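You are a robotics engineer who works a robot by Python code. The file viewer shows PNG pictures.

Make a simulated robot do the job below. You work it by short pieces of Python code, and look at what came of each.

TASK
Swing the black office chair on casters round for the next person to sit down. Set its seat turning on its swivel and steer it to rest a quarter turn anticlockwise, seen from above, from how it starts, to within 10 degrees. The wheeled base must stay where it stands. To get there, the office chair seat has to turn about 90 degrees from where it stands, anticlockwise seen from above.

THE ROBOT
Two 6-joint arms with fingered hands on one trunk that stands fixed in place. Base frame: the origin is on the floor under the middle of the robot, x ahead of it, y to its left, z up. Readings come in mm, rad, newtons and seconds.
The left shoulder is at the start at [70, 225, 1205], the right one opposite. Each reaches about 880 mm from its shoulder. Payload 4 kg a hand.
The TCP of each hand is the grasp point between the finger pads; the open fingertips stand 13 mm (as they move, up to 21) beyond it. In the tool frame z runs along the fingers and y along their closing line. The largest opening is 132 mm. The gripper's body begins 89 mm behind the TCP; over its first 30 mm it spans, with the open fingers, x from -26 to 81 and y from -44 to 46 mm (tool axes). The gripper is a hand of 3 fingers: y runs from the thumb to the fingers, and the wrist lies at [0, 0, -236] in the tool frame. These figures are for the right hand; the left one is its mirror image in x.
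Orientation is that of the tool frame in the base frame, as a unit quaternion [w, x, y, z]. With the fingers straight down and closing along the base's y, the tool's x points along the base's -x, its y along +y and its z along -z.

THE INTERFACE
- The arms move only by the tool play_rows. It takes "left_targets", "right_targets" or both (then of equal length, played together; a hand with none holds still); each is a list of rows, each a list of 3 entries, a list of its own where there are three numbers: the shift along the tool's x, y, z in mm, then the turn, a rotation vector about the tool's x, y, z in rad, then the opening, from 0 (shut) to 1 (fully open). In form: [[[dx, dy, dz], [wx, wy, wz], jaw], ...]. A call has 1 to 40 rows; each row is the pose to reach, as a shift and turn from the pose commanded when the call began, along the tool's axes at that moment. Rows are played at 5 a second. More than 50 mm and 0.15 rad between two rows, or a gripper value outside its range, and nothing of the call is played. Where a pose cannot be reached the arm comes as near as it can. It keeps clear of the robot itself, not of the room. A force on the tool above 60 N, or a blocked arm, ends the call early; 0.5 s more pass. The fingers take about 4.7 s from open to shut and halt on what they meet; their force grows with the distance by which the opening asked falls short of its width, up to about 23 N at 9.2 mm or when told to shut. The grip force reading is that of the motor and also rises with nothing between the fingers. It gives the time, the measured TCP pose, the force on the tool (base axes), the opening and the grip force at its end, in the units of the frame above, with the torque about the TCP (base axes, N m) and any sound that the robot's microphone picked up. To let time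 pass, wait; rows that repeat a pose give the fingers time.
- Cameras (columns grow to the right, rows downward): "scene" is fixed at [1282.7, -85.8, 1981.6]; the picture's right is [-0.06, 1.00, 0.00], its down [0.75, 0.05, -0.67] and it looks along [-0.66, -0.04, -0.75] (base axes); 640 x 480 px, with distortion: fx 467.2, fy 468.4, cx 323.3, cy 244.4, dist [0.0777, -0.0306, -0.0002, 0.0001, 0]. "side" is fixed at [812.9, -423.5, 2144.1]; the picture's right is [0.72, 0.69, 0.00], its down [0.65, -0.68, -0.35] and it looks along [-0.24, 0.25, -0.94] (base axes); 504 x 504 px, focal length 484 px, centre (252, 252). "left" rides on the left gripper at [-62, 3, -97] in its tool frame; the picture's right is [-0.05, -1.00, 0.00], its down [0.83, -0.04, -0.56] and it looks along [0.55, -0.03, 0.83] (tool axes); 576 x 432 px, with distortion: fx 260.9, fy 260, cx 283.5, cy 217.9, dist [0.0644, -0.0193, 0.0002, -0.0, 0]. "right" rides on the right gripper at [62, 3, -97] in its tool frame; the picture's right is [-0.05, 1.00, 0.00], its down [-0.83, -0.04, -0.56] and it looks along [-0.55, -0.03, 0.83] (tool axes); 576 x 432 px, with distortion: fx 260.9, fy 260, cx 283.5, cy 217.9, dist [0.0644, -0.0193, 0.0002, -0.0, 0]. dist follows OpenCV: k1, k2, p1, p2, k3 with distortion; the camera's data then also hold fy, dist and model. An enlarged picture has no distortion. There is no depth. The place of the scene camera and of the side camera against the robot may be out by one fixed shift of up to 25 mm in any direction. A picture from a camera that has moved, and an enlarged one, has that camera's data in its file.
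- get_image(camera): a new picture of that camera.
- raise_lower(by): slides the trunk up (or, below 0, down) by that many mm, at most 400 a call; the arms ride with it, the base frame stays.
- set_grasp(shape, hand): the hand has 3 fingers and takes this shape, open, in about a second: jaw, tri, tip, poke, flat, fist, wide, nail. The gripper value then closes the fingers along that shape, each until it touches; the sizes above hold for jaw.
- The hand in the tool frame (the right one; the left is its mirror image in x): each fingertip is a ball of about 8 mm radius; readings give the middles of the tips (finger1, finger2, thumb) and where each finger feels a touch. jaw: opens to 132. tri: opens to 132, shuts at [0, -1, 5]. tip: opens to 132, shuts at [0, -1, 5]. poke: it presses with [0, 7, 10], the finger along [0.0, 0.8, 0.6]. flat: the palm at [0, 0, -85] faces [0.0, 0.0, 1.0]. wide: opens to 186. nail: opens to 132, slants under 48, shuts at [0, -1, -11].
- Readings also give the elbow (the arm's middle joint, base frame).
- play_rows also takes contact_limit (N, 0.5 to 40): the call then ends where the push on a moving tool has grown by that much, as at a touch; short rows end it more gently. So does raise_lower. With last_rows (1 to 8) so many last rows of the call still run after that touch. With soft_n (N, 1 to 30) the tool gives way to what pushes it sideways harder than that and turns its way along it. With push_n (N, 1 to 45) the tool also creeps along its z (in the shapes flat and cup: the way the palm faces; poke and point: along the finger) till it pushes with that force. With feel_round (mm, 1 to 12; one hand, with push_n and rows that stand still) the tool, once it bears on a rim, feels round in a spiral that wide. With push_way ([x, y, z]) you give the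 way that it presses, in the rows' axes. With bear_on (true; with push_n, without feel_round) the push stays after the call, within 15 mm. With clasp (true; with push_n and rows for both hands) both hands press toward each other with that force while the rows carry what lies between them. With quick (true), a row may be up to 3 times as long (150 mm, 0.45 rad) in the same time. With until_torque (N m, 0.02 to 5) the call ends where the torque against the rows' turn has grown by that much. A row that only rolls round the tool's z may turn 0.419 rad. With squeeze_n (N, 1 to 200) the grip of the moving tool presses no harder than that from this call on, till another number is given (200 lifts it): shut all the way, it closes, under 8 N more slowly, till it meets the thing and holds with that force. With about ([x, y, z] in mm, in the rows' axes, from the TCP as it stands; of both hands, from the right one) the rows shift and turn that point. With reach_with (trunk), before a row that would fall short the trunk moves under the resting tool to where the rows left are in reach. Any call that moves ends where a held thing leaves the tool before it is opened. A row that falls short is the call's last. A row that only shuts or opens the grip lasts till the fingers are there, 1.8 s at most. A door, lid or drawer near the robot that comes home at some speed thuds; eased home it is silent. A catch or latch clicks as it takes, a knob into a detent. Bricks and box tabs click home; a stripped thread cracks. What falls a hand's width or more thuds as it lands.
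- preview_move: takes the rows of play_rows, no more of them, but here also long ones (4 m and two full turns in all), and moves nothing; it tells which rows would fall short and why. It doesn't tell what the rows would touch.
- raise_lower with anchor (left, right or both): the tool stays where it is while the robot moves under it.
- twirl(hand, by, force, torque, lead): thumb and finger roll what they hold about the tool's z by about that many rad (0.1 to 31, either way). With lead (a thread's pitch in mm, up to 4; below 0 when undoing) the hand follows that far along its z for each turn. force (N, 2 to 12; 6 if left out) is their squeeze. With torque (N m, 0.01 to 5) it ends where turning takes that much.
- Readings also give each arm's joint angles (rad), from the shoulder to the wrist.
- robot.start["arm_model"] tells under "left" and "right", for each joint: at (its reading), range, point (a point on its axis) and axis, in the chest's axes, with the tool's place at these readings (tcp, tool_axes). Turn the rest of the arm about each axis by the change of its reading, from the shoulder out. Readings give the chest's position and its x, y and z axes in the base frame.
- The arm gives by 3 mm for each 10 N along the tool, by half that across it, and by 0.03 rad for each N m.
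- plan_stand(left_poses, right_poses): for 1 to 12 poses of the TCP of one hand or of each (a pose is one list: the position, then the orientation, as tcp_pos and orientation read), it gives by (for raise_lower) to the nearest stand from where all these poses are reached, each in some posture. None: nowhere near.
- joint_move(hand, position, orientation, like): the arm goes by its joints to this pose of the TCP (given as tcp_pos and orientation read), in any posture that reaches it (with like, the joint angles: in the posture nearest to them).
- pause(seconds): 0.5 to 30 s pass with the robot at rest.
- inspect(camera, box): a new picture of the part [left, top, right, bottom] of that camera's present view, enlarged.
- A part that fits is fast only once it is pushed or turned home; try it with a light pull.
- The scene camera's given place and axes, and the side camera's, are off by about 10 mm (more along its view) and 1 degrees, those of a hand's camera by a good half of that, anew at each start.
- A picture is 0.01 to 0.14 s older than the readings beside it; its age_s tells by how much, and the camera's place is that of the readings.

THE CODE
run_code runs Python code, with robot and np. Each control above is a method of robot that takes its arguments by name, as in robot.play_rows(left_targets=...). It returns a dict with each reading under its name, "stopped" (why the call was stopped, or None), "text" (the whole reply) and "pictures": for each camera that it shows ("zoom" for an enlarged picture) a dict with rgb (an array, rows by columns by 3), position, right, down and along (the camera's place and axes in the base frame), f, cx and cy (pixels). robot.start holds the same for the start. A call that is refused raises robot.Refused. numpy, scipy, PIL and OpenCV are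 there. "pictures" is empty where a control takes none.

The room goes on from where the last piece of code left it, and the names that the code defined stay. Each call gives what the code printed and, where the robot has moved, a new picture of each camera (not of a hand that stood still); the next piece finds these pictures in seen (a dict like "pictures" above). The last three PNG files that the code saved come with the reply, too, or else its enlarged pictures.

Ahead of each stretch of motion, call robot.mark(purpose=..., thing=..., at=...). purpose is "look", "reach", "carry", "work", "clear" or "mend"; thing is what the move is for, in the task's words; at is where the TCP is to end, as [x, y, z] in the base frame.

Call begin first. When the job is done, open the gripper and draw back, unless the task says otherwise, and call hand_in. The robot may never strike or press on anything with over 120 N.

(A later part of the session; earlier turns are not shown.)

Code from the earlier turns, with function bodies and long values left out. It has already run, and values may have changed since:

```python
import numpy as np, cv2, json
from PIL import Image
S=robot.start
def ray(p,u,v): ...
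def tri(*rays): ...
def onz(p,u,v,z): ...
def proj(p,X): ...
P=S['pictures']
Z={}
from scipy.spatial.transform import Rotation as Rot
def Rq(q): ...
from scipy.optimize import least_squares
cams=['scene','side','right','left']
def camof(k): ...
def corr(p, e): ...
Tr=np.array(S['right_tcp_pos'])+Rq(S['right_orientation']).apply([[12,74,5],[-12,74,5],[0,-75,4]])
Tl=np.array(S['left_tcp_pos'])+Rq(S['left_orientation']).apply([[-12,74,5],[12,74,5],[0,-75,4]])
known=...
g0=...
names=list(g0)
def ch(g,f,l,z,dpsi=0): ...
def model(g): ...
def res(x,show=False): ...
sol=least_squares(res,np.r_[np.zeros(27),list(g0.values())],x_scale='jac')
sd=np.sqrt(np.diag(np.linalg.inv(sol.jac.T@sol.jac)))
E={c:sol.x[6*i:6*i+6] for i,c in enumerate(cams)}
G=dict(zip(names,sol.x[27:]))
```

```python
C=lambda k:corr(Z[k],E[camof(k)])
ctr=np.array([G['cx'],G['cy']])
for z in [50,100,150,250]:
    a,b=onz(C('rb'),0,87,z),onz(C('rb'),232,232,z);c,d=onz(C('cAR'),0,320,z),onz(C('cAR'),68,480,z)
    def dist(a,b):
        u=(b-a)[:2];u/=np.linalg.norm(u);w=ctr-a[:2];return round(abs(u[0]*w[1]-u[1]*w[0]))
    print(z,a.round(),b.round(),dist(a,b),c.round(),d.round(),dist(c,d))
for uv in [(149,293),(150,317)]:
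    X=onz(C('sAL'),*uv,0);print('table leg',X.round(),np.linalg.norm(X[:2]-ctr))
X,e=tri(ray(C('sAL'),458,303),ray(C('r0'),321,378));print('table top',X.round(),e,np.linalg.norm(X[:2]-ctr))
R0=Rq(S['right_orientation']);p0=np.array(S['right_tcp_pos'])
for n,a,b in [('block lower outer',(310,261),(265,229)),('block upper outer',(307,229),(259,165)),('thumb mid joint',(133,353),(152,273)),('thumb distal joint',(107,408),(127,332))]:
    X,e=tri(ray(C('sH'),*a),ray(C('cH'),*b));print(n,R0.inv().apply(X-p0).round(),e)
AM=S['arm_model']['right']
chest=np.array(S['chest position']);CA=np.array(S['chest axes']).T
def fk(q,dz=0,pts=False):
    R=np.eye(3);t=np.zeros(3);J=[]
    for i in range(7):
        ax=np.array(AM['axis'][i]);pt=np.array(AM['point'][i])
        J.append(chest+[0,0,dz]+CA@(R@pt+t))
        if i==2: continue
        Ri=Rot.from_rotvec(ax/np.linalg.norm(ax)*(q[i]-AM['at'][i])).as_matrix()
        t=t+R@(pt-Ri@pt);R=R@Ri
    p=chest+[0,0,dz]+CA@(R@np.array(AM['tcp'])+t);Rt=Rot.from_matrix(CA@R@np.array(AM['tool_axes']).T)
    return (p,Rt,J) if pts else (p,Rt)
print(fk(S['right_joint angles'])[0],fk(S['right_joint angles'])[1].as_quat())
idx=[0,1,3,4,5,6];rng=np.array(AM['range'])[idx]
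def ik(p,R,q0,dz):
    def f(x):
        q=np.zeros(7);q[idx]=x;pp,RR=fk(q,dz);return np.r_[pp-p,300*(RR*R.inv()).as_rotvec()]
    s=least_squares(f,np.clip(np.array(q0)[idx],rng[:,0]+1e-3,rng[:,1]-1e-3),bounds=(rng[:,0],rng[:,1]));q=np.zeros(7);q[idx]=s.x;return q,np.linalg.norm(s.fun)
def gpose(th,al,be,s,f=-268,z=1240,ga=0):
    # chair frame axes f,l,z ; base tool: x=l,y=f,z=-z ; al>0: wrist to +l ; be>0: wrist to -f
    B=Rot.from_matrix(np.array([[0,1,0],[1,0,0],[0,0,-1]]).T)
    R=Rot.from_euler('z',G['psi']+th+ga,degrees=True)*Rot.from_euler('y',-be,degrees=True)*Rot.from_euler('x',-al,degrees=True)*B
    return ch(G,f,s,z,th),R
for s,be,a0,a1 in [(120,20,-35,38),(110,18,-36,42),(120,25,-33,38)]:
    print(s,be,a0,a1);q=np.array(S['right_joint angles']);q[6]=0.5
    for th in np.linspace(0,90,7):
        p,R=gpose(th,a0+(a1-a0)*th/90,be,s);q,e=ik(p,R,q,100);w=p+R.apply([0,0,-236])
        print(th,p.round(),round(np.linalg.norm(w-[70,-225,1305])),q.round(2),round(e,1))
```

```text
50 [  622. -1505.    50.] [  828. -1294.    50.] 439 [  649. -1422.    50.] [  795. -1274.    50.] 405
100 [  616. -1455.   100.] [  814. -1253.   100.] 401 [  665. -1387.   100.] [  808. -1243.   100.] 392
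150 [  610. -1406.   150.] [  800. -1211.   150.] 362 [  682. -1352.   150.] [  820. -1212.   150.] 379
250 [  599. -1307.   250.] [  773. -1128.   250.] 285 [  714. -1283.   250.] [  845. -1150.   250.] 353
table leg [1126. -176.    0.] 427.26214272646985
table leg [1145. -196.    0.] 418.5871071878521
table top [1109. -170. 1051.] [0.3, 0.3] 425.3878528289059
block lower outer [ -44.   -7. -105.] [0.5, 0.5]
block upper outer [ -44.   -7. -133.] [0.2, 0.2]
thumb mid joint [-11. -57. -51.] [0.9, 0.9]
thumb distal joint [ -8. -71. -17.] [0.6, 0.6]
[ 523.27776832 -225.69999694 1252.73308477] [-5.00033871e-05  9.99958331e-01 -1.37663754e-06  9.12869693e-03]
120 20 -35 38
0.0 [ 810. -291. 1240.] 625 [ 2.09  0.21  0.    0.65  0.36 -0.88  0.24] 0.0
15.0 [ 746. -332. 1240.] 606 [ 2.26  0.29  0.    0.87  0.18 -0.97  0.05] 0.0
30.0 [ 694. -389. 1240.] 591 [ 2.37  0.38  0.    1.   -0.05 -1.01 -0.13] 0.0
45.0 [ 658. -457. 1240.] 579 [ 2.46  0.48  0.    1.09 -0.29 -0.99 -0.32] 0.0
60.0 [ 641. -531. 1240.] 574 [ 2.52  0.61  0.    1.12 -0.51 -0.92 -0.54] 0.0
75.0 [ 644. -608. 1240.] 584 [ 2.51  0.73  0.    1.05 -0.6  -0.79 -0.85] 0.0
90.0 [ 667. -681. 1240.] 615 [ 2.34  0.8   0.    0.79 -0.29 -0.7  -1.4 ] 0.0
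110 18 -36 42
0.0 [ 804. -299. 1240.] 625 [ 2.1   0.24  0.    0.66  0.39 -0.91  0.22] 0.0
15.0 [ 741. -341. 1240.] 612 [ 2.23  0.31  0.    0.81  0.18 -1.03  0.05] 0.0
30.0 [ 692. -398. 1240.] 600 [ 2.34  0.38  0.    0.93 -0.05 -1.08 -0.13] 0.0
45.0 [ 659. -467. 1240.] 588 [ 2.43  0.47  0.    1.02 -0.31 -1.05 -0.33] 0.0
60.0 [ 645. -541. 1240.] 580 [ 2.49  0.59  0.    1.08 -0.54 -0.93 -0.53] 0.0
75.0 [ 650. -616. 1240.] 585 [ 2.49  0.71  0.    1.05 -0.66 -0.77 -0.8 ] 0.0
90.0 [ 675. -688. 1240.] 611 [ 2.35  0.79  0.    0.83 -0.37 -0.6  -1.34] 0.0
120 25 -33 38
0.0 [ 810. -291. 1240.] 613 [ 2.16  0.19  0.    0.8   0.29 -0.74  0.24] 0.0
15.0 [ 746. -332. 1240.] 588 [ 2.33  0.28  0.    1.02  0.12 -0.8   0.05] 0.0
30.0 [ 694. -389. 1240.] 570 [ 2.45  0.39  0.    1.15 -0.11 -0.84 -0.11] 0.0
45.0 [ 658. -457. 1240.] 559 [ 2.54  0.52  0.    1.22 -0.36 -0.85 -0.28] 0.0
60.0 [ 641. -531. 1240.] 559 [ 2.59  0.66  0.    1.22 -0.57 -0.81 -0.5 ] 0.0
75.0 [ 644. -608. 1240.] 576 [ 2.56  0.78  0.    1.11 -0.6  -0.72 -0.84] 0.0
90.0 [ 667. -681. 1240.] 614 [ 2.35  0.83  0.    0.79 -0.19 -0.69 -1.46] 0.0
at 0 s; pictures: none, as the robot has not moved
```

```python
def qof(R):
    x,y,z,w=R.as_quat();return [float(w),float(x),float(y),float(z)]
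def rows_from(p0,R0,poses):
    return [[R0.inv().apply(p-p0).tolist(),(R0.inv()*R).as_rotvec().tolist(),float(j)] for p,R,j in poses]
def hand_pts(op):
    o=[]
    for x in(-26,0,26):
        for y in np.linspace(-44,44,9): o.append((x,y,-87,2,'palm'))
    for y in(-8,8): o.append((-44,y,-105,0,'block'))
    for y in(-12,18):
        for x in (45,62,81): o.append((x,y,-89,0,'cam'))
    t=op/2+8
    for x,sg in((12,1),(-12,1),(0,-1)):
        o+=[(x,sg*t,5,8,'tip'),(x,sg*min(t+3,71),-17,10,'dist'),(x,sg*min(t+10,57),-51,12,'mid')]
    return o
def back_dist(X,th):
    a=np.radians(G['psi']+th);d=X[:2]-ctr;f=d@[np.cos(a),np.sin(a)];l=d@[-np.sin(a),np.cos(a)];z=X[2]
    fm=-268-(z-1245)*0.091
    q=np.array([abs(f-fm)-28,abs(l)-212,z-1285])
    return np.linalg.norm(np.maximum(q,0))+min(q.max(),0)
def clear(p,R,op,th):
    r={}
    for x,y,z,rad,n in hand_pts(op):
        r[n]=min(r.get(n,1e9),round(back_dist(p+R.apply([x,y,z]),th)-rad))
    return r
SG,BE,A0,A1,ZG=120,16,-32,33,1245
arc=lambda th:gpose(th,A0+(A1-A0)*th/90,BE,SG,z=ZG)
for th in np.linspace(0,90,7):
    p,R=arc(th);w=p+R.apply([0,0,-236]);print(th,p.round(),round(np.linalg.norm(w-[93,-225,1204])),round(np.linalg.norm(w-[95,-225,1304])),clear(p,R,58,th))
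print(robot.plan_stand(right_poses=[arc(t)[0].tolist()+qof(arc(t)[1]) for t in np.linspace(0,90,7)])['text'])
pv=[(arc(0)[0]+[0,0,80],arc(0)[1],.7)]+[(*arc(t),.7) for t in np.linspace(0,90,7)]
print(robot.preview_move(right_targets=rows_from(p0,R0,pv))['text'])
print('as if raised:',robot.preview_move(right_targets=rows_from(p0+[2,0,100],R0,pv))['text'])
```

```text
0.0 [ 810. -291. 1245.] 650 619 {'palm': 11, 'block': 21, 'cam': 52, 'tip': 0, 'dist': -2, 'mid': 2}
15.0 [ 746. -332. 1245.] 635 600 {'palm': 22, 'block': 37, 'cam': 52, 'tip': 0, 'dist': -2, 'mid': 6}
30.0 [ 694. -389. 1245.] 623 585 {'palm': 31, 'block': 50, 'cam': 49, 'tip': 0, 'dist': -2, 'mid': 9}
45.0 [ 658. -457. 1245.] 614 575 {'palm': 37, 'block': 59, 'cam': 42, 'tip': 0, 'dist': -2, 'mid': 12}
60.0 [ 641. -531. 1245.] 611 573 {'palm': 30, 'block': 65, 'cam': 26, 'tip': 0, 'dist': -2, 'mid': 9}
75.0 [ 644. -608. 1245.] 620 585 {'palm': 21, 'block': 67, 'cam': 13, 'tip': 0, 'dist': -2, 'mid': 5}
90.0 [ 667. -681. 1245.] 647 617 {'palm': 9, 'block': 65, 'cam': 5, 'tip': 0, 'dist': -2, 'mid': 2}
by: None
right hand would fall short: row 1, 2, 3, 4, 8 (row 1: the arm is stretched; short by 143.0 mm and 1.134 rad; the last pose is in reach with the trunk moved by 100.0 mm; with reach_with the robot looks for a place from which the rows are in reach)
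right fingertips at the last pose, as now bent (base frame): [[708.0, -619.0, 1255.0], [721.0, -635.0, 1267.0], [620.0, -735.0, 1221.0]]
as if raised: right hand would fall short: row 1, 2 (row 1: the arm is stretched; short by 53.0 mm and 0.419 rad; another posture of the arm reaches the last pose; with reach_with the robot looks for a place from which the rows are in reach)
right fingertips at the last pose, as now bent (base frame): [[706.0, -619.0, 1155.0], [719.0, -635.0, 1167.0], [618.0, -735.0, 1121.0]]
at 0 s; pictures: scene, side
```

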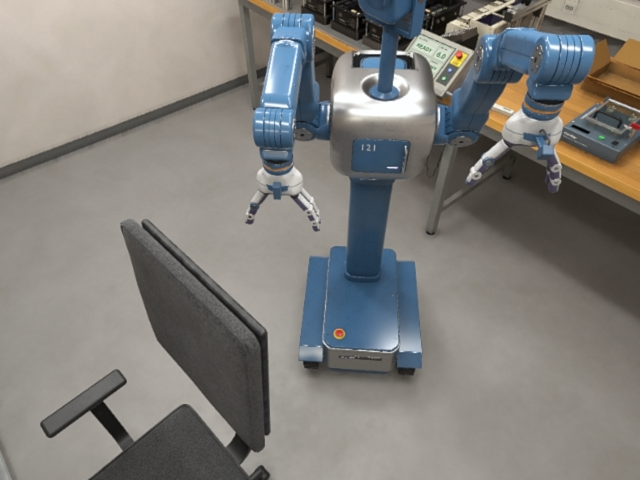

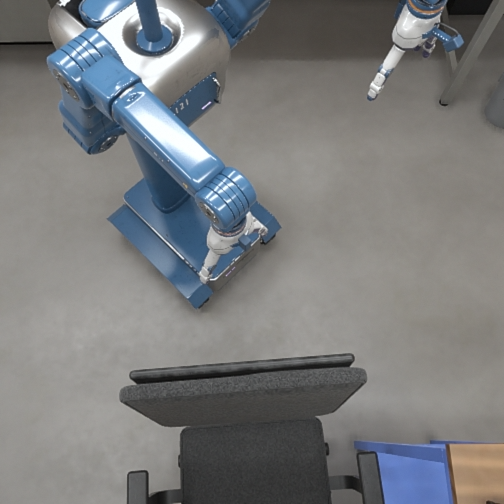

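```python
for s,be,al in [(120,16,-32),(120,20,-32),(120,25,-32),(120,30,-32),(120,35,-32),(100,20,-33),(100,25,-33),(80,20,-33),(60,20,-33)]:
    p,R=gpose(0,al,be,s,z=1245);w=p+R.apply([0,0,-236])
    print(s,be,al,round(np.linalg.norm(w-[95,-225,1304])),robot.plan_stand(right_poses=[p.tolist()+qof(R)])['text'],'|',robot.preview_move(right_targets=rows_from(p0+[2,0,100],R0,[(*gpose(30,-10,be,s),.7),(p,R,.7)]))['text'].split('\n')[0])
for s,be,al in [(120,16,33),(120,16,28),(100,16,33),(100,16,30),(120,5,33),(120,25,33),(140,16,33)]:
    p,R=gpose(90,al,be,s,z=1245);w=p+R.apply([0,0,-236])
    print(s,be,al,round(np.linalg.norm(w-[95,-225,1304])),robot.plan_stand(right_poses=[p.tolist()+qof(R)])['text'],'|',robot.preview_move(right_targets=rows_from(p0+[2,0,100],R0,[(*gpose(30,-10,be,s),.7),(p,R,.7)]))['text'].split('\n')[0])
```

```text
120 16 -32 619 by: None | every row is in reach
120 20 -32 607 by: None | every row is in reach
120 25 -32 592 by: None | every row is in reach
120 30 -32 577 by: 100.0 | every row is in reach
120 35 -32 563 by: 100.0 | every row is in reach
100 20 -33 596 by: None | every row is in reach
100 25 -33 581 by: 100.0 | every row is in reach
80 20 -33 587 by: 100.0 | every row is in reach
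60 20 -33 579 by: 100.0 | every row is in reach
120 16 33 617 by: None | every row is in reach
120 16 28 637 by: None | right hand would fall short: row 2 (row 2: the arm is stretched; short by 19.0 mm and 0.07 rad; the last pose is in reach with the trunk moved by 50.0 mm; with reach_with the robot looks for a place from which the rows are in reach)
100 16 33 637 by: None | right hand would fall short: row 2 (row 2: the arm is stretched; short by 22.0 mm and 0.07 rad; the last pose is in reach with the trunk moved by 50.0 mm; with reach_with the robot looks for a place from which the rows are in reach)
100 16 30 648 by: None | right hand would fall short: row 2 (row 2: the arm is stretched; short by 69.0 mm and 0.262 rad; no clear posture reaches the last pose from here; it does with the tool turned by [-0.017, -0.524, 0.07] rad about the base axes; with reach_with the robot looks for a place from which the rows are in reach)
120 5 33 618 by: None | right hand would fall short: row 1, 2 (row 1: the arm is stretched; short by 5.0 mm and 0.035 rad; another posture of the arm reaches the last pose; with reach_with the robot looks for a place from which the rows are in reach)
120 25 33 617 by: None | every row is in reach
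140 16 33 598 by: None | every row is in reach
at 0 s; pictures: scene, side
```

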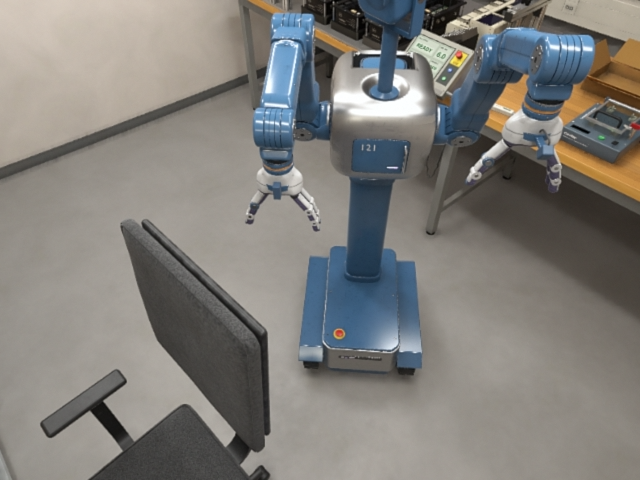

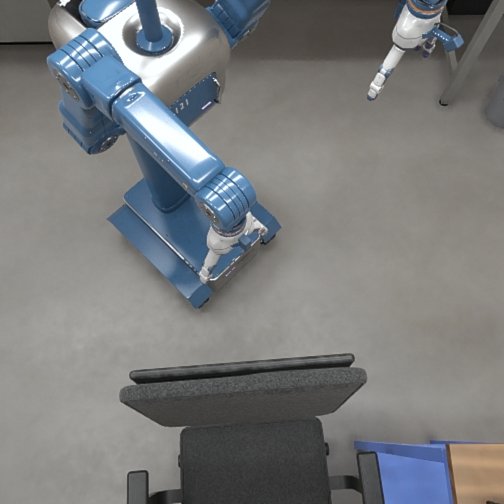

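```python
from scipy.spatial.transform import Slerp
SG=140;PIV=np.array([0,0,-5.]);FG=-269;ZG=1251
def arc(th):
    u=th/90
    p,R=gpose(th,-32+66*u,26-14*min(u,1)*(2-min(u,1)),SG-2,f=FG,z=ZG)
    return p-R.apply(PIV),R
SH=np.array([95,-225,1304]);W=np.array([0,0,-236.])
for th in np.linspace(0,90,7):
    p,R=arc(th);print(th,p.round(),round(np.linalg.norm(p+R.apply(W)-SH)),clear(p,R,62,th),[round((p+R.apply(t))[2]) for t in([12,39,5],[-12,39,5],[0,-39,4])])
ease=lambda u:u*u*(3-2*u)
def approach(ps,Rs,n=26):
    pg,Rg=arc(0);sl=Slerp([0,1],Rot.concatenate([Rs,Rg]))
    w0=ps+Rs.apply(W);w3=pg+Rg.apply(W);w2=w3+Rg.apply([0,0,-60])+[0,0,70];w1=w0+(w2-w0)*.5
    out=[]
    for i in range(1,n+1):
        u=ease(i/n);R=sl(ease(min(1,i/(n-1.5))))
        w=(1-u)**3*w0+3*u*(1-u)**2*w1+3*u*u*(1-u)*w2+u**3*w3
        out.append((w-R.apply(W),R,1-.27*(i/n)**2))
    return out
ap=approach(p0+[2,0,100],R0)
pp,RR=p0+[2,0,100],R0
for p,R,j in ap:
    c=clear(p,R,j*132,0);print(p.round(),round(np.linalg.norm(p-pp)),round((RR.inv()*R).magnitude(),3),round(np.linalg.norm(p+R.apply(W)-SH)),min(c.values()),min(c,key=c.get));pp,RR=p,R
print(robot.preview_move(right_targets=rows_from(p0+[2,0,100],R0,ap+[(*arc(t),.5) for t in np.linspace(9,90,10)]))['text'])
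```

```text
0.0 [ 825. -276. 1247.] 601 {'palm': 10, 'block': 18, 'cam': 49, 'tip': -2, 'dist': -5, 'mid': 6} [1266, 1255, 1227]
15.0 [ 755. -315. 1247.] 584 {'palm': 22, 'block': 35, 'cam': 51, 'tip': -1, 'dist': -2, 'mid': 9} [1261, 1253, 1229]
30.0 [ 698. -370. 1246.] 575 {'palm': 31, 'block': 50, 'cam': 48, 'tip': 0, 'dist': -1, 'mid': 12} [1256, 1252, 1230]
45.0 [ 657. -439. 1246.] 569 {'palm': 38, 'block': 61, 'cam': 43, 'tip': 1, 'dist': 1, 'mid': 14} [1252, 1252, 1232]
60.0 [ 636. -515. 1246.] 566 {'palm': 32, 'block': 68, 'cam': 31, 'tip': 2, 'dist': 1, 'mid': 11} [1248, 1253, 1233]
75.0 [ 635. -595. 1247.] 573 {'palm': 23, 'block': 71, 'cam': 22, 'tip': 2, 'dist': 1, 'mid': 9} [1246, 1255, 1235]
90.0 [ 656. -671. 1247.] 599 {'palm': 12, 'block': 69, 'cam': 12, 'tip': 2, 'dist': 1, 'mid': 6} [1244, 1258, 1236]
[ 550. -226. 1341.] 1 0.011 531 155 tip
[ 553. -225. 1341.] 3 0.031 532 155 tip
[ 557. -223. 1340.] 4 0.05 534 155 tip
[ 563. -222. 1339.] 6 0.067 537 156 tip
[ 570. -220. 1337.] 8 0.081 540 156 tip
[ 579. -218. 1336.] 10 0.095 543 155 tip
[ 591. -216. 1335.] 11 0.106 547 154 tip
[ 604. -215. 1334.] 13 0.115 551 153 tip
[ 618. -214. 1333.] 15 0.123 556 150 tip
[ 635. -214. 1332.] 16 0.129 561 137 tip
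[ 652. -216. 1330.] 18 0.133 566 118 tip
[ 670. -218. 1328.] 19 0.135 571 98 tip
[ 689. -222. 1326.] 19 0.136 575 79 tip
[ 708. -227. 1323.] 20 0.134 579 63 tip
[ 726. -233. 1318.] 20 0.131 583 51 tip
[ 743. -239. 1313.] 19 0.126 587 44 tip
[ 759. -246. 1307.] 18 0.12 589 37 tip
[ 774. -252. 1300.] 18 0.111 592 29 tip
[ 787. -259. 1292.] 16 0.1 594 20 tip
[ 798. -264. 1283.] 15 0.088 596 14 tip
[ 807. -269. 1275.] 13 0.074 597 14 tip
[ 814. -273. 1266.] 12 0.058 598 15 tip
[ 819. -275. 1259.] 9 0.041 599 17 tip
[ 823. -276. 1253.] 7 0.021 600 15 palm
[ 824. -276. 1249.] 4 0.003 601 11 palm
[ 825. -276. 1247.] 2 0.0 601 10 palm
every row is in reach
right fingertips at the last pose, as now bent (base frame): [[695.0, -609.0, 1152.0], [708.0, -624.0, 1165.0], [606.0, -727.0, 1128.0]]
at 0 s; pictures: scene, side
```

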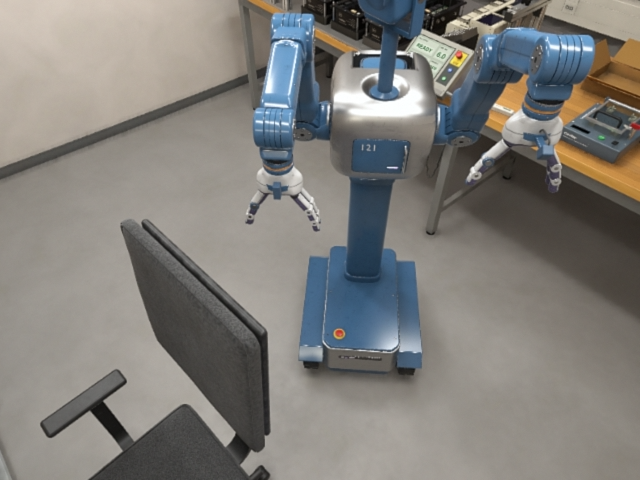

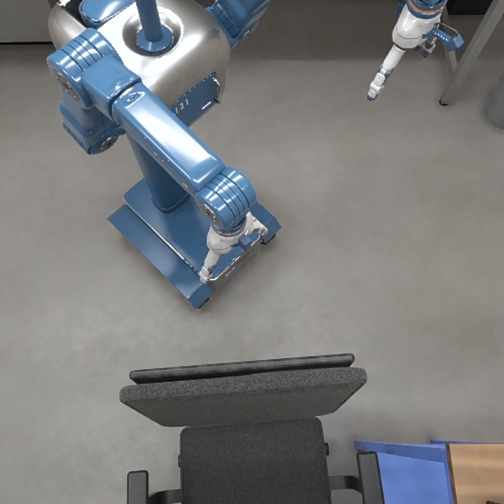

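```python
robot.mark(purpose='reach',thing='backrest of the black office chair',at=arc(0)[0].round().tolist())
def pose(r): return np.array(r['right_tcp_pos']),Rq(r['right_orientation'])
def brief(r): print({k:r.get(k) for k in ['stopped','time','right_tcp_pos','right_orientation','right_force','right_ft_torque','right_opening','right_gripper_force','right_joint angles','trunk travel left (down, up)']})
r=robot.raise_lower(by=100);brief(r)
ps,Rs=pose(r);ap=approach(ps,Rs)
t=robot.preview_move(right_targets=rows_from(ps,Rs,ap+[(*arc(t),.5) for t in np.linspace(9,90,10)]))['text'];print(t)
if t.startswith('every row'):
    r=robot.play_rows(right_targets=rows_from(ps,Rs,ap));print(r['text'])
    print('err',pose(r)[0]-arc(0)[0],(pose(r)[1]*arc(0)[1].inv()).as_rotvec())
    for cam in['scene','side']:
        u,v=proj(corr(P[cam],E[cam]),pose(r)[0]+[0,0,30])[0]
        Z[cam[0]+'G']=robot.inspect(camera=cam,box=[int(u-70),int(v-60),int(u+70),int(v+60)])['pictures']['zoom']
```

```text
{'stopped': None, 'time': 1.7, 'right_tcp_pos': [547.4, -224.8, 1338.6], 'right_orientation': [-0.002, 0.0, 1.0, 0.0], 'right_force': [0.3, 0.2, -0.1], 'right_ft_torque': [-0.02, 0.0, -0.01], 'right_opening': 132.0, 'right_gripper_force': 0.1, 'right_joint angles': [2.824, 0.002, 0.0, 1.401, -0.002, -1.407, -1.571], 'trunk travel left (down, up)': [-838.0, 2.0]}
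every row is in reach
right fingertips at the last pose, as now bent (base frame): [[697.0, -610.0, 1255.0], [711.0, -626.0, 1268.0], [608.0, -728.0, 1231.0]]
time: 8.1
left_tcp_pos: [550.4, 224.3, 1481.3]
left_orientation: [-0.001, 0.0, 1.0, 0.001]
left_force: [-0.8, 1.0, 0.2]
left_ft_torque: [0.03, -0.02, 0.01]
left_opening: 131.7
left_gripper_force: 0.1
left_shape: jaw
left_fingertips: [[-12.0, 73.0, 5.0], [12.1, 74.0, 5.1], [-0.4, -74.7, 4.1]]
left_joint angles: [2.71, 0.0, 0.0, 0.775, 0.0, -1.92, 1.571]
left_elbow: [232.3, 225.8, 1584.1]
right_tcp_pos: [823.1, -278.5, 1252.9]
right_orientation: [0.085, 0.825, 0.447, 0.335]
right_force: [0.1, 0.4, -0.1]
right_ft_torque: [0.0, 0.0, 0.01]
right_opening: 95.0
right_gripper_force: 0.0
right_shape: jaw
right_fingertips: [[11.9, 55.7, 5.1], [-12.5, 56.6, 4.9], [0.7, -56.6, 4.2]]
right_joint angles: [2.269, 0.168, 0.0, 0.92, 0.257, -0.682, 0.265]
right_elbow: [330.1, -277.8, 1483.1]
right joints allow a turn about the tool's z of: [2.618, -3.316]
trunk travel left (down, up): [-838.0, 2.0]
chest position: [24.1, 0.0, 1304.7]
chest axes: [[0.9998, 0.0, -0.0191], [0.0, 1.0, -0.0001], [0.0191, 0.0001, 0.9998]]
err [-1.47502207 -2.25664253  5.7111029 ] [-0.00023597 -0.00188592  0.00608256]
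at 8 s; pictures: scene, right, left, side, 062_zoom.png, 063_zoom.png
```

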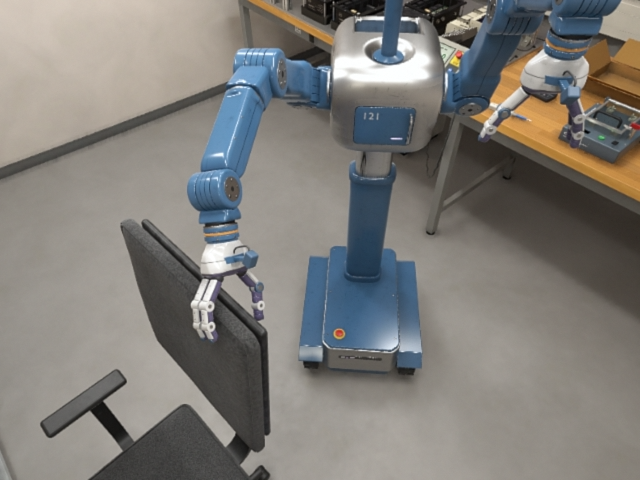

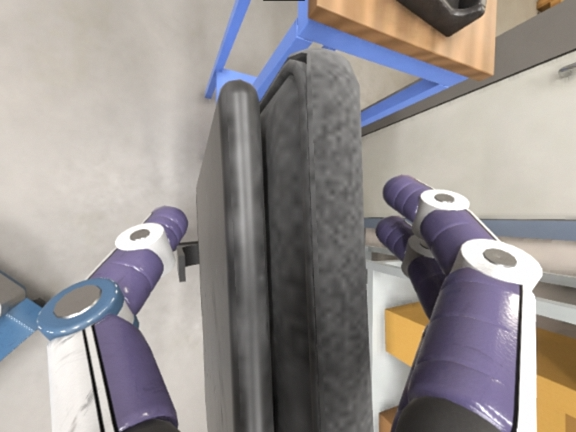

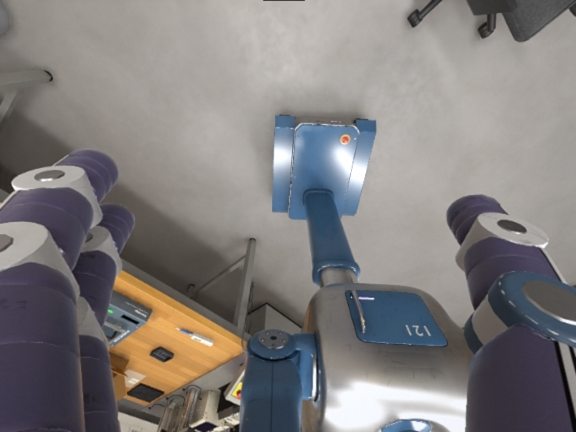

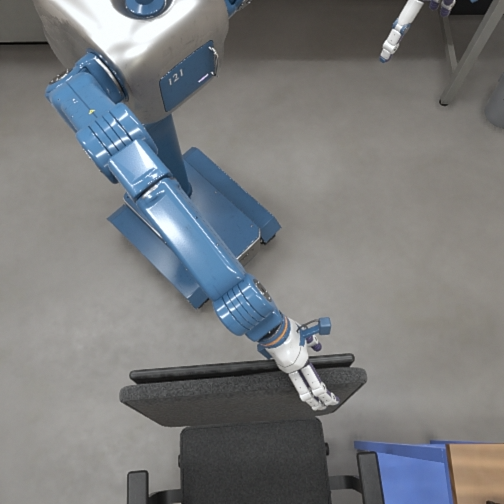

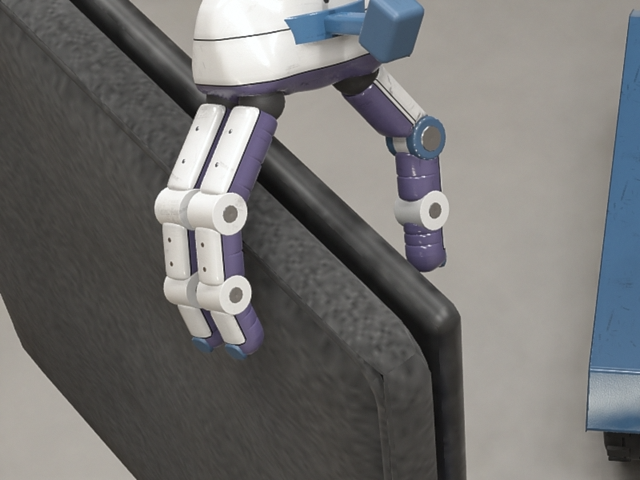

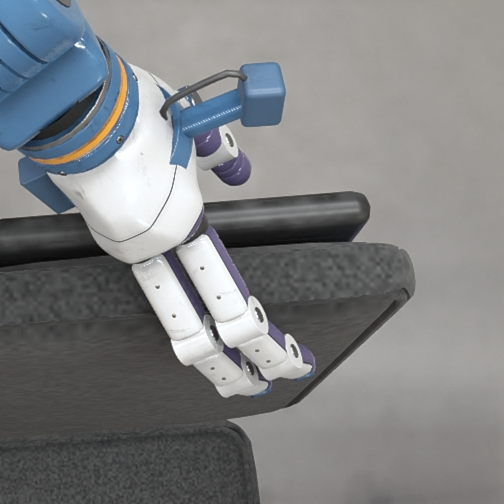

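```python
rG=r;seenG=seen
pr=corr(seen['right'],E['right'])
print('shell corner',proj(pr,ch(G,G['stf'],G['stl'],G['stz'])),'shell bottom',proj(pr,ch(G,G['sbf']-8,G['stl']+6,G['sbz']-6)),'cush',proj(pr,ch(G,G['cf'],G['cl'],G['cz'])))
def toch(X,th=0):
    a=np.radians(G['psi']+th);d=X[:2]-ctr;return np.array([d@[np.cos(a),np.sin(a)],d@[-np.sin(a),np.cos(a)],X[2]])
pg,Rg=pose(r)
for t in r['right_fingertips']:
    X=pg+Rg.apply(t);print(toch(X).round(1),proj(pr,X).round(),proj(corr(Z['cG'],E['scene']),X).round(),proj(corr(Z['sG'],E['side']),X).round())
print('front edge',toch(onz(pr,363,200,1278)),'shell rear',toch(onz(pr,224,200,1262)))
Z['lc1']=robot.inspect(camera='left',box=[395,0,515,90])['pictures']['zoom']
Z['rS']=robot.inspect(camera='right',box=[340,190,576,432])['pictures']['zoom']
```

```text
shell corner [[244.53490539 104.42185436]] shell bottom [[198.21462529 185.8221633 ]] cush [[353.32992832  64.19040622]]
Traceback (most recent call last):
  File "code15", line 8, in <module>
    X=pg+Rg.apply(t);print(toch(X).round(1),proj(pr,X).round(),proj(corr(Z['cG'],E['scene']),X).round(),proj(corr(Z['sG'],E['side']),X).round())
                                                                         ~^^^^^^
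KeyError: 'cG'
at 8 s; pictures: none, as the robot has not moved
```

```python
for t in r['right_fingertips']:
    X=pg+Rg.apply(t);print(toch(X).round(1),proj(pr,X).round(),proj(corr(Z['sG'],E['side']),X).round())
print('front edge',toch(onz(pr,363,200,1278)),'shell rear',toch(onz(pr,224,200,1262)))
Z['lc1']=robot.inspect(camera='left',box=[395,0,515,90])['pictures']['zoom']
Z['rS']=robot.inspect(camera='right',box=[340,190,576,432])['pictures']['zoom']
```

```text
[-217.7  151.  1279.2] [[407. 196.]] [[295. 361.]]
[-211.2  130.3 1268.1] [[399. 238.]] [[250. 380.]]
[-316.2  140.5 1225.1] [[175. 227.]] [[234. 170.]]
front edge [-242.33184654  149.91885739 1278.        ] shell rear [-299.12558155  151.87647664 1262.        ]
at 8 s; pictures: 065_zoom.png, 066_zoom.png
```

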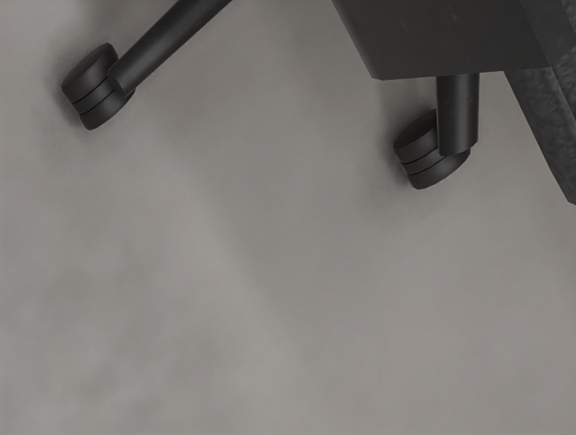

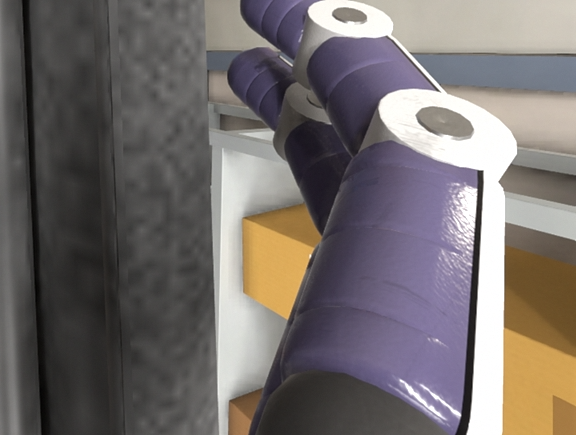

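```python
FG=-271
pt,Rt=arc(0)
rows=rows_from(pg,Rg,[(pg+(pt-pg)*.6,Rg,.68),(pt,Rg,.64),(pt,Rg,0.0)])
r=robot.play_rows(right_targets=rows,squeeze_n=10);print(r['text'])
pg,Rg=pose(r);print(pg-pt)
for t in r['right_fingertips']: print(toch(pg+Rg.apply(t)).round(1))
```

```text
time: 10.1
left_tcp_pos: [549.2, 222.3, 1483.0]
left_orientation: [-0.001, 0.0, 1.0, 0.002]
left_force: [-0.5, 0.7, 0.2]
left_ft_torque: [-0.05, 0.02, -0.01]
left_opening: 131.7
left_gripper_force: 0.0
left_shape: jaw
left_fingertips: [[-12.0, 73.0, 5.0], [12.1, 74.0, 5.1], [-0.4, -74.7, 4.1]]
left_joint angles: [2.71, 0.0, 0.0, 0.775, 0.0, -1.918, 1.571]
left_elbow: [232.3, 225.8, 1584.1]
right_tcp_pos: [820.5, -277.5, 1248.4]
right_orientation: [0.087, 0.826, 0.444, 0.335]
right_force: [3.5, -6.3, 9.3]
right_ft_torque: [0.01, 0.06, 0.04]
right_opening: 72.0
right_gripper_force: 10.0
right_shape: jaw
right_fingertips: [[12.1, 49.7, 5.1], [-11.3, 47.5, 5.0], [-0.4, -41.1, 3.6]]
right_touch: [[13.8, 44.1, 3.1], [-11.0, 50.9, -31.3], [-0.8, -34.2, 6.5]]
right_joint angles: [2.274, 0.166, 0.0, 0.941, 0.253, -0.665, 0.271]
right_elbow: [332.1, -278.5, 1488.6]
right joints allow a turn about the tool's z of: [2.618, -3.316]
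trunk travel left (down, up): [-838.0, 2.0]
chest position: [24.9, -0.4, 1305.6]
chest axes: [[0.9998, 0.0, -0.0186], [0.0, 1.0, 0.0011], [0.0186, -0.0011, 0.9998]]
[-2.56648857 -2.56977873  1.2111029 ]
[-225.7  149.9 1272.2]
[-222.3  130.  1260.2]
[-304.8  138.7 1227.3]
at 10 s; pictures: scene, right, side
```

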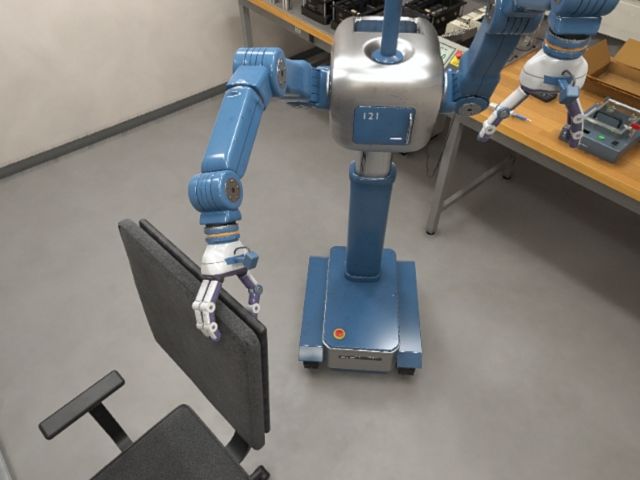

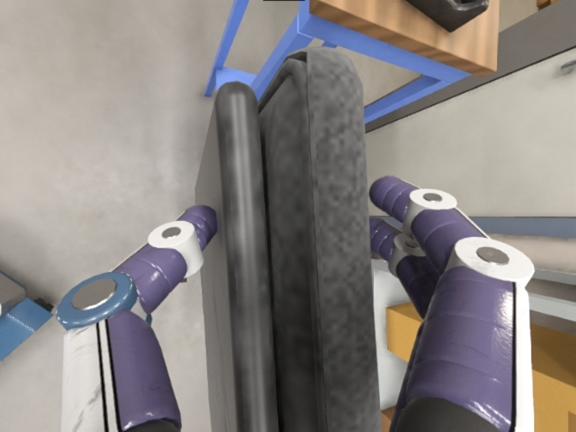

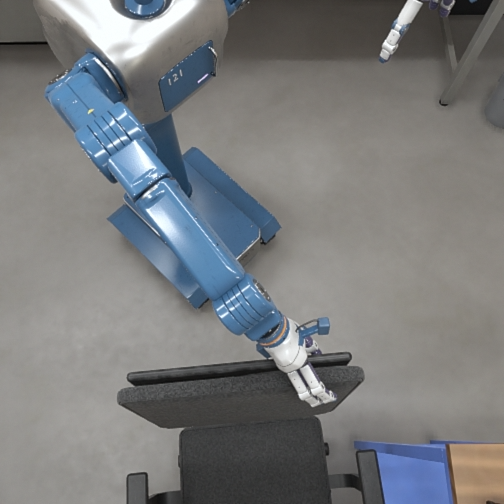

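```python
for t in r['right_touch']: print('touch',toch(pg+Rg.apply(t),1.0).round(1))
z=robot.inspect(camera='side',box=[110,350,200,440])['pictures']['zoom']
g=lambda p:cv2.cvtColor(p['rgb'],cv2.COLOR_RGB2GRAY)
m=cv2.matchTemplate(g(z),g(Z['sR'])[100:180,90:180],cv2.TM_CCOEFF_NORMED);_,mx,_,loc=cv2.minMaxLoc(m)
X0=onz(C('sR'),133,139,G['stz']);X1=onz(C('sR'),133+loc[0]-90,139+loc[1]-100,G['stz'])
ang=lambda X:np.degrees(np.arctan2(*(X[:2]-ctr)[::-1]))
th0=(ang(X1)-ang(X0));print(mx,th0,np.linalg.norm(X0[:2]-ctr),np.linalg.norm(X1[:2]-ctr))
c0=toch(pg+Rg.apply(PIV),th0);print('pivot',c0)
def back_dist(X,th):
    f,l,z=toch(X,th);fm=-262-(z-1245)*0.091
    q=np.array([abs(f-fm)-33,abs(l)-216,z-1288])
    return np.linalg.norm(np.maximum(q,0))+min(q.max(),0)
def arc2(u):
    th=th0+(90-th0)*u;k=min(1,u*4)
    p,R=gpose(th,-32+65*u,26-14*u*(2-u),c0[1],f=c0[0]+3.5*k,z=c0[2]+3*k,ga=-th0*(1-k))
    return p-R.apply(PIV),R,th
N=36
tt=np.arange(1,N+1)/N
v=np.minimum(1,np.minimum((tt-.5/N)/.22,(1-tt+.5/N)/.35));v=ease(v);us=np.cumsum(v)/v.sum()
path=[];pp,RR=pg,Rg
for i,u in enumerate(us):
    p,R,th=arc2(u);path.append((p,R,0.0))
    if i%4==0 or i==N-1:
        c=clear(p,R,70,th);print(round(th,1),p.round(),round(np.linalg.norm(p-pp),1),round((RR.inv()*R).magnitude(),3),round(np.linalg.norm(p+R.apply(W)-SH)),c['palm'],c['block'],c['cam'])
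    pp,RR=p,R
rows=rows_from(pg,Rg,path+[path[-1]]*3)
print(robot.preview_move(right_targets=rows)['text'])
```

```text
touch [-229.2  154.3 1272.1]
touch [-230.9  115.1 1289.4]
touch [-295.  145. 1228.]
0.9973129630088806 0.9211778177625263 346.7121584103041 346.84657081029764
pivot [-269.0696327   138.7175751  1252.20110808]
1.0 [ 820. -278. 1248.] 0.2 0.004 597 9 17 48
5.6 [ 798. -288. 1249.] 10.9 0.038 592 13 23 49
18.4 [ 744. -326. 1250.] 18.1 0.064 584 23 38 51
32.2 [ 694. -379. 1251.] 18.3 0.064 578 33 52 49
46.0 [ 658. -443. 1250.] 18.2 0.065 574 38 62 44
59.9 [ 639. -513. 1250.] 18.2 0.066 572 34 69 33
73.7 [ 637. -585. 1251.] 17.8 0.065 577 26 72 22
84.6 [ 648. -641. 1251.] 11.6 0.043 592 18 72 15
89.5 [ 656. -666. 1251.] 3.4 0.013 602 14 71 12
90.0 [ 657. -668. 1251.] 0.1 0.0 603 14 71 11
every row is in reach
right fingertips at the last pose, as now bent (base frame): [[688.0, -620.0, 1247.0], [699.0, -638.0, 1259.0], [636.0, -695.0, 1235.0]]
at 10 s; pictures: scene, side, 069_zoom.png
```

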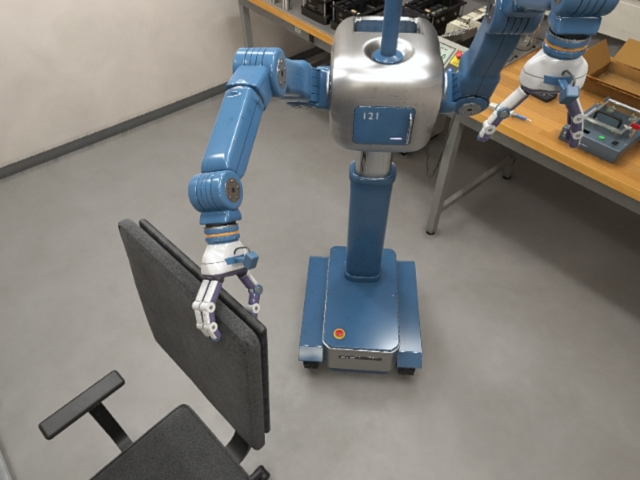

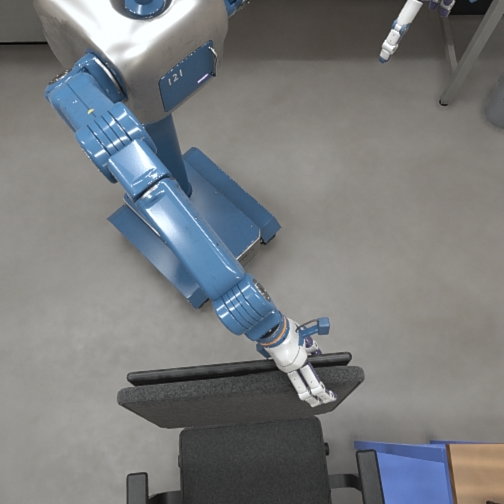

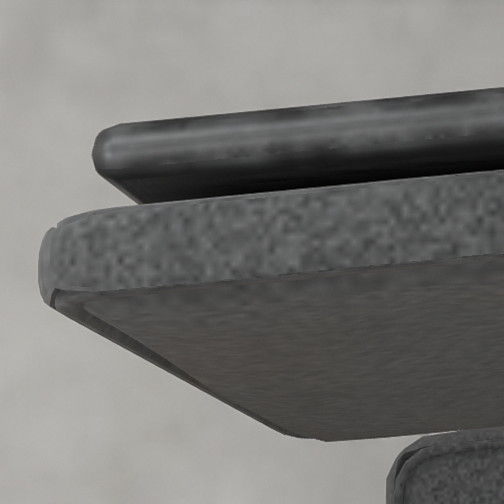

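```python
robot.mark(purpose='work',thing='office chair seat, turned on its swivel by the backrest',at=path[-1][0].round().tolist())
r=robot.play_rows(right_targets=rows);print(r['text'])
pe,Re=pose(r);print('err',pe-path[-1][0],(Re*path[-1][1].inv()).as_rotvec())
for t in r['right_fingertips']: print(toch(pe+Re.apply(t),90).round(1))
Z['lc2']=robot.inspect(camera='left',box=[395,0,515,90])['pictures']['zoom']
```

```text
time: 18.0
left_tcp_pos: [550.1, 224.3, 1482.0]
left_orientation: [-0.001, 0.0, 1.0, 0.002]
left_force: [-0.4, 0.2, -0.2]
left_mean force: [0.07, 0.17, -0.07]
left_ft_torque: [-0.01, 0.0, -0.04]
left_opening: 131.7
left_gripper_force: 0.1
left_shape: jaw
left_fingertips: [[-12.0, 73.0, 5.0], [12.1, 74.0, 5.1], [-0.4, -74.7, 4.1]]
left_joint angles: [2.709, 0.0, 0.0, 0.773, 0.0, -1.92, 1.571]
left_elbow: [232.3, 225.8, 1584.1]
right_tcp_pos: [659.5, -664.8, 1246.7]
right_orientation: [0.294, 0.361, 0.885, -0.003]
right_force: [-2.4, -0.1, -3.9]
right_mean force: [-3.34, -0.18, -4.01]
right_ft_torque: [-0.01, 0.22, 0.11]
right_opening: 65.8
right_gripper_force: 10.1
right_shape: jaw
right_fingertips: [[12.3, 39.7, 5.0], [-11.6, 42.3, 6.8], [0.3, -40.8, 4.6]]
right_touch: [[10.9, 34.7, 5.4], [-12.3, 35.5, 5.4], [0.0, -37.0, 5.5]]
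right_joint angles: [2.482, 0.789, 0.0, 0.888, -0.539, -0.834, -1.288]
right_elbow: [235.9, -456.4, 1467.8]
right joints allow a turn about the tool's z of: [4.363, -1.571]
trunk travel left (down, up): [-838.0, 2.0]
chest position: [25.9, -1.1, 1306.0]
chest axes: [[0.9998, 0.0, -0.019], [0.0, 1.0, 0.0006], [0.019, -0.0006, 0.9998]]
err [ 2.14345154  3.29022908 -4.39939006] [0.00728301 0.00986899 0.00477673]
[-219.8  144.4 1244.4]
[-219.5  123.2 1255.9]
[-299.9  134.2 1234.3]
at 18 s; pictures: scene, right, side, 073_zoom.png
```

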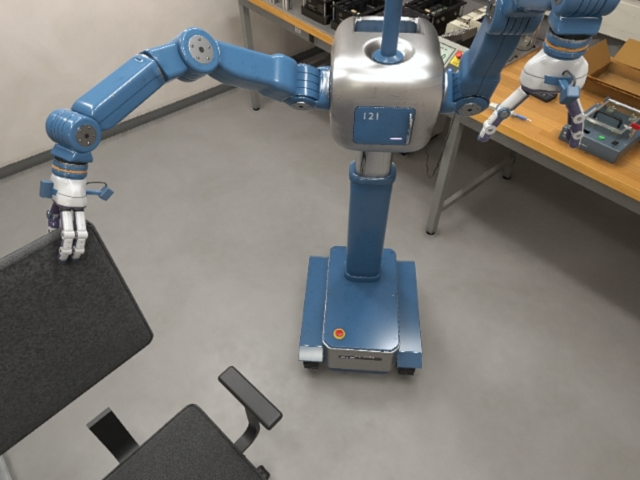

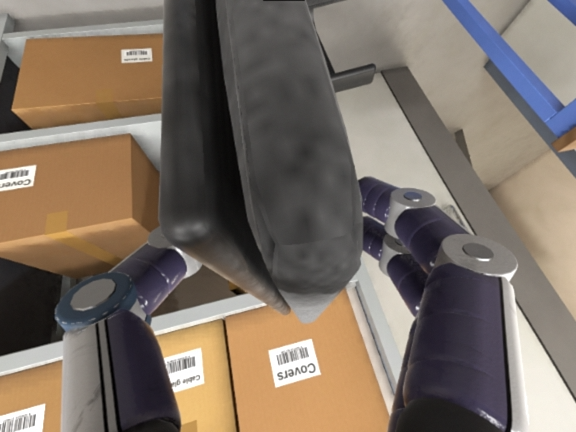

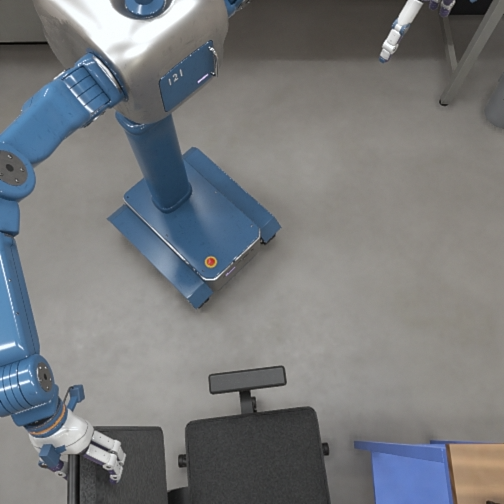

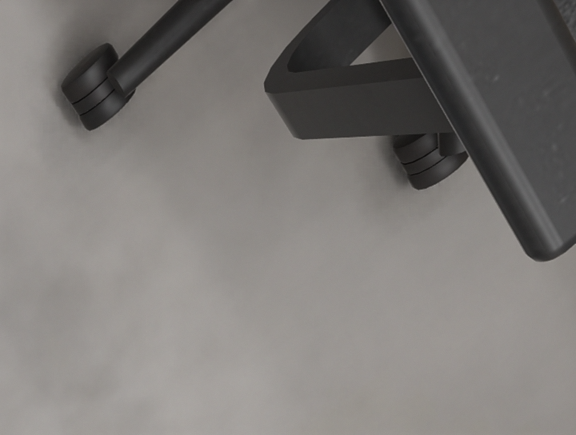

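```python
Z['sE']=robot.inspect(camera='side',box=[198,340,298,440])['pictures']['zoom']
im=Z['sE']['rgb'].copy()
for f in (G['af'],G['aff']):
    for l in (G['ao'],G['ai']):
        uv=proj(C('sE'),ch(G,f,l,G['az'],90))[0];print(uv.round());cv2.circle(im,tuple(int(a) for a in uv.round()),3,(255,0,0),-1)
Image.fromarray(im).save('arm90.png')
def retreat(n=12):
    w0=pe;w1=pe+Re.apply([0,0,-45])+[0,0,45];w2=pe+np.array([-95,75,125])
    return [((1-u)**2*w0+2*u*(1-u)*w1+u*u*w2,Re,min(1,.8+.2*i/7)) for i,u in enumerate(ease(np.arange(1,n+1)/n),1)]
rt=retreat()
for p,R,j in rt:
    c=clear(p,R,min(j*132,110),90);print(p.round(),round(np.linalg.norm(p+R.apply(W)-SH)),min(c.values()),min(c,key=c.get))
print(robot.preview_move(right_targets=rows_from(pe,Re,rt))['text'])
```

```text
[ 87. 177.]
[ 91. 250.]
[445. 148.]
[452. 221.]
[ 659. -664. 1250.] 604 11 mid
[ 656. -663. 1259.] 604 16 mid
[ 651. -660. 1271.] 602 19 mid
[ 644. -656. 1287.] 598 20 tip
[ 635. -650. 1303.] 593 19 tip
[ 624. -641. 1319.] 585 22 tip
[ 612. -631. 1334.] 576 31 tip
[ 598. -620. 1347.] 566 41 tip
[ 586. -609. 1357.] 555 50 tip
[ 575. -599. 1365.] 546 61 tip
[ 567. -592. 1370.] 539 69 tip
[ 564. -590. 1372.] 537 72 tip
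right hand would fall short: row 11, 12 (row 11: joint 1 at its end (1 is at the shoulder); short by 5.0 mm and 0.0 rad; the last pose is in reach with the trunk moved by -50.0 mm; with reach_with the robot looks for a place from which the rows are in reach)
right fingertips at the last pose, as now bent (base frame): [[586.0, -551.0, 1368.0], [601.0, -565.0, 1381.0], [539.0, -619.0, 1358.0]]
at 18 s; pictures: scene, side, arm90.png
```

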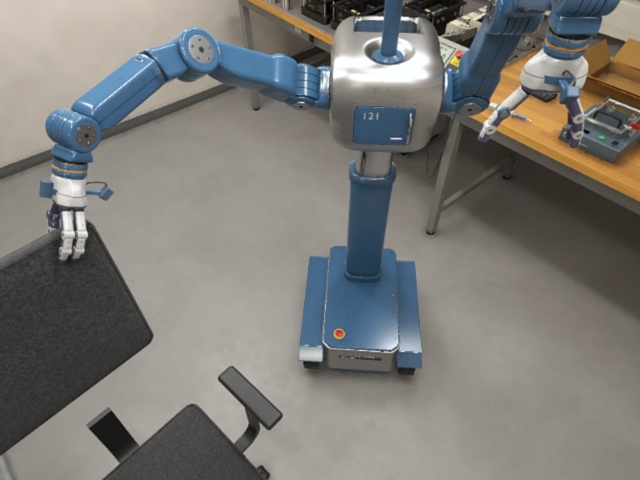

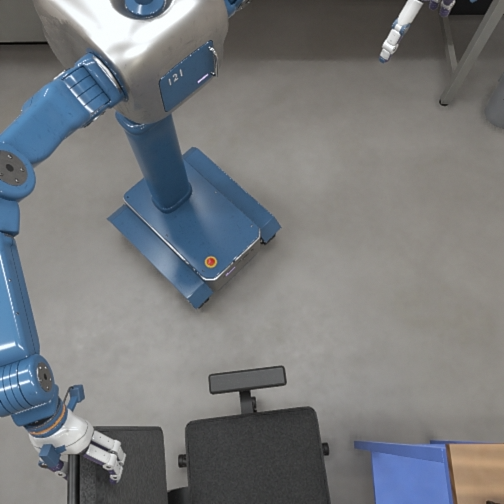

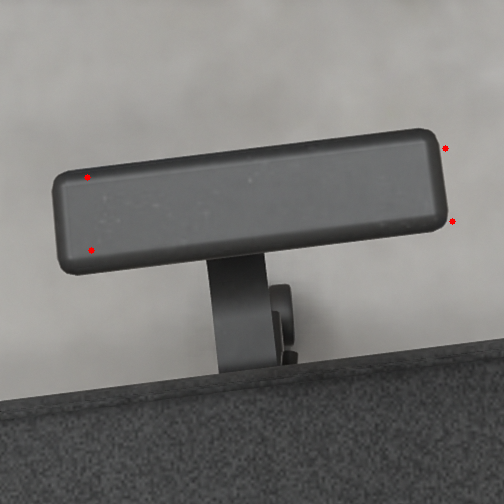

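```python
def retreat(n=12):
    w0=pe;w1=pe+Re.apply([0,0,-45])+[0,0,45];w2=pe+np.array([-105,85,90])
    return [((1-u)**2*w0+2*u*(1-u)*w1+u*u*w2,Re,min(1,.8+.2*i/6)) for i,u in enumerate(ease(np.arange(1,n+1)/n),1)]
rt=retreat()
print([min(clear(p,R,105,92).values()) for p,R,j in rt])
rows=[[[0,0,0],[0,0,0],0.8]]+rows_from(pe,Re,rt)
t=robot.preview_move(right_targets=rows)['text'];print(t)
if t.startswith('every row'):
    robot.mark(purpose='clear',thing='backrest of the black office chair',at=rt[-1][0].round().tolist())
    r=robot.play_rows(right_targets=rows);print(r['text'])
    Z['sE2']=robot.inspect(camera='side',box=[198,340,298,440])['pictures']['zoom']
    Z['lc3']=robot.inspect(camera='left',box=[395,0,515,90])['pictures']['zoom']
```

```text
[10, 10, 12, 12, 11, 11, 15, 23, 36, 50, 61, 65]
right hand would fall short: row 11, 12, 13 (row 11: joint 1 at its end (1 is at the shoulder); short by 10.0 mm and 0.0 rad; the last pose is in reach with the trunk moved by -150.0 mm; with reach_with the robot looks for a place from which the rows are in reach)
right fingertips at the last pose, as now bent (base frame): [[576.0, -542.0, 1333.0], [591.0, -556.0, 1346.0], [530.0, -610.0, 1323.0]]
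at 18 s; pictures: scene, side
```

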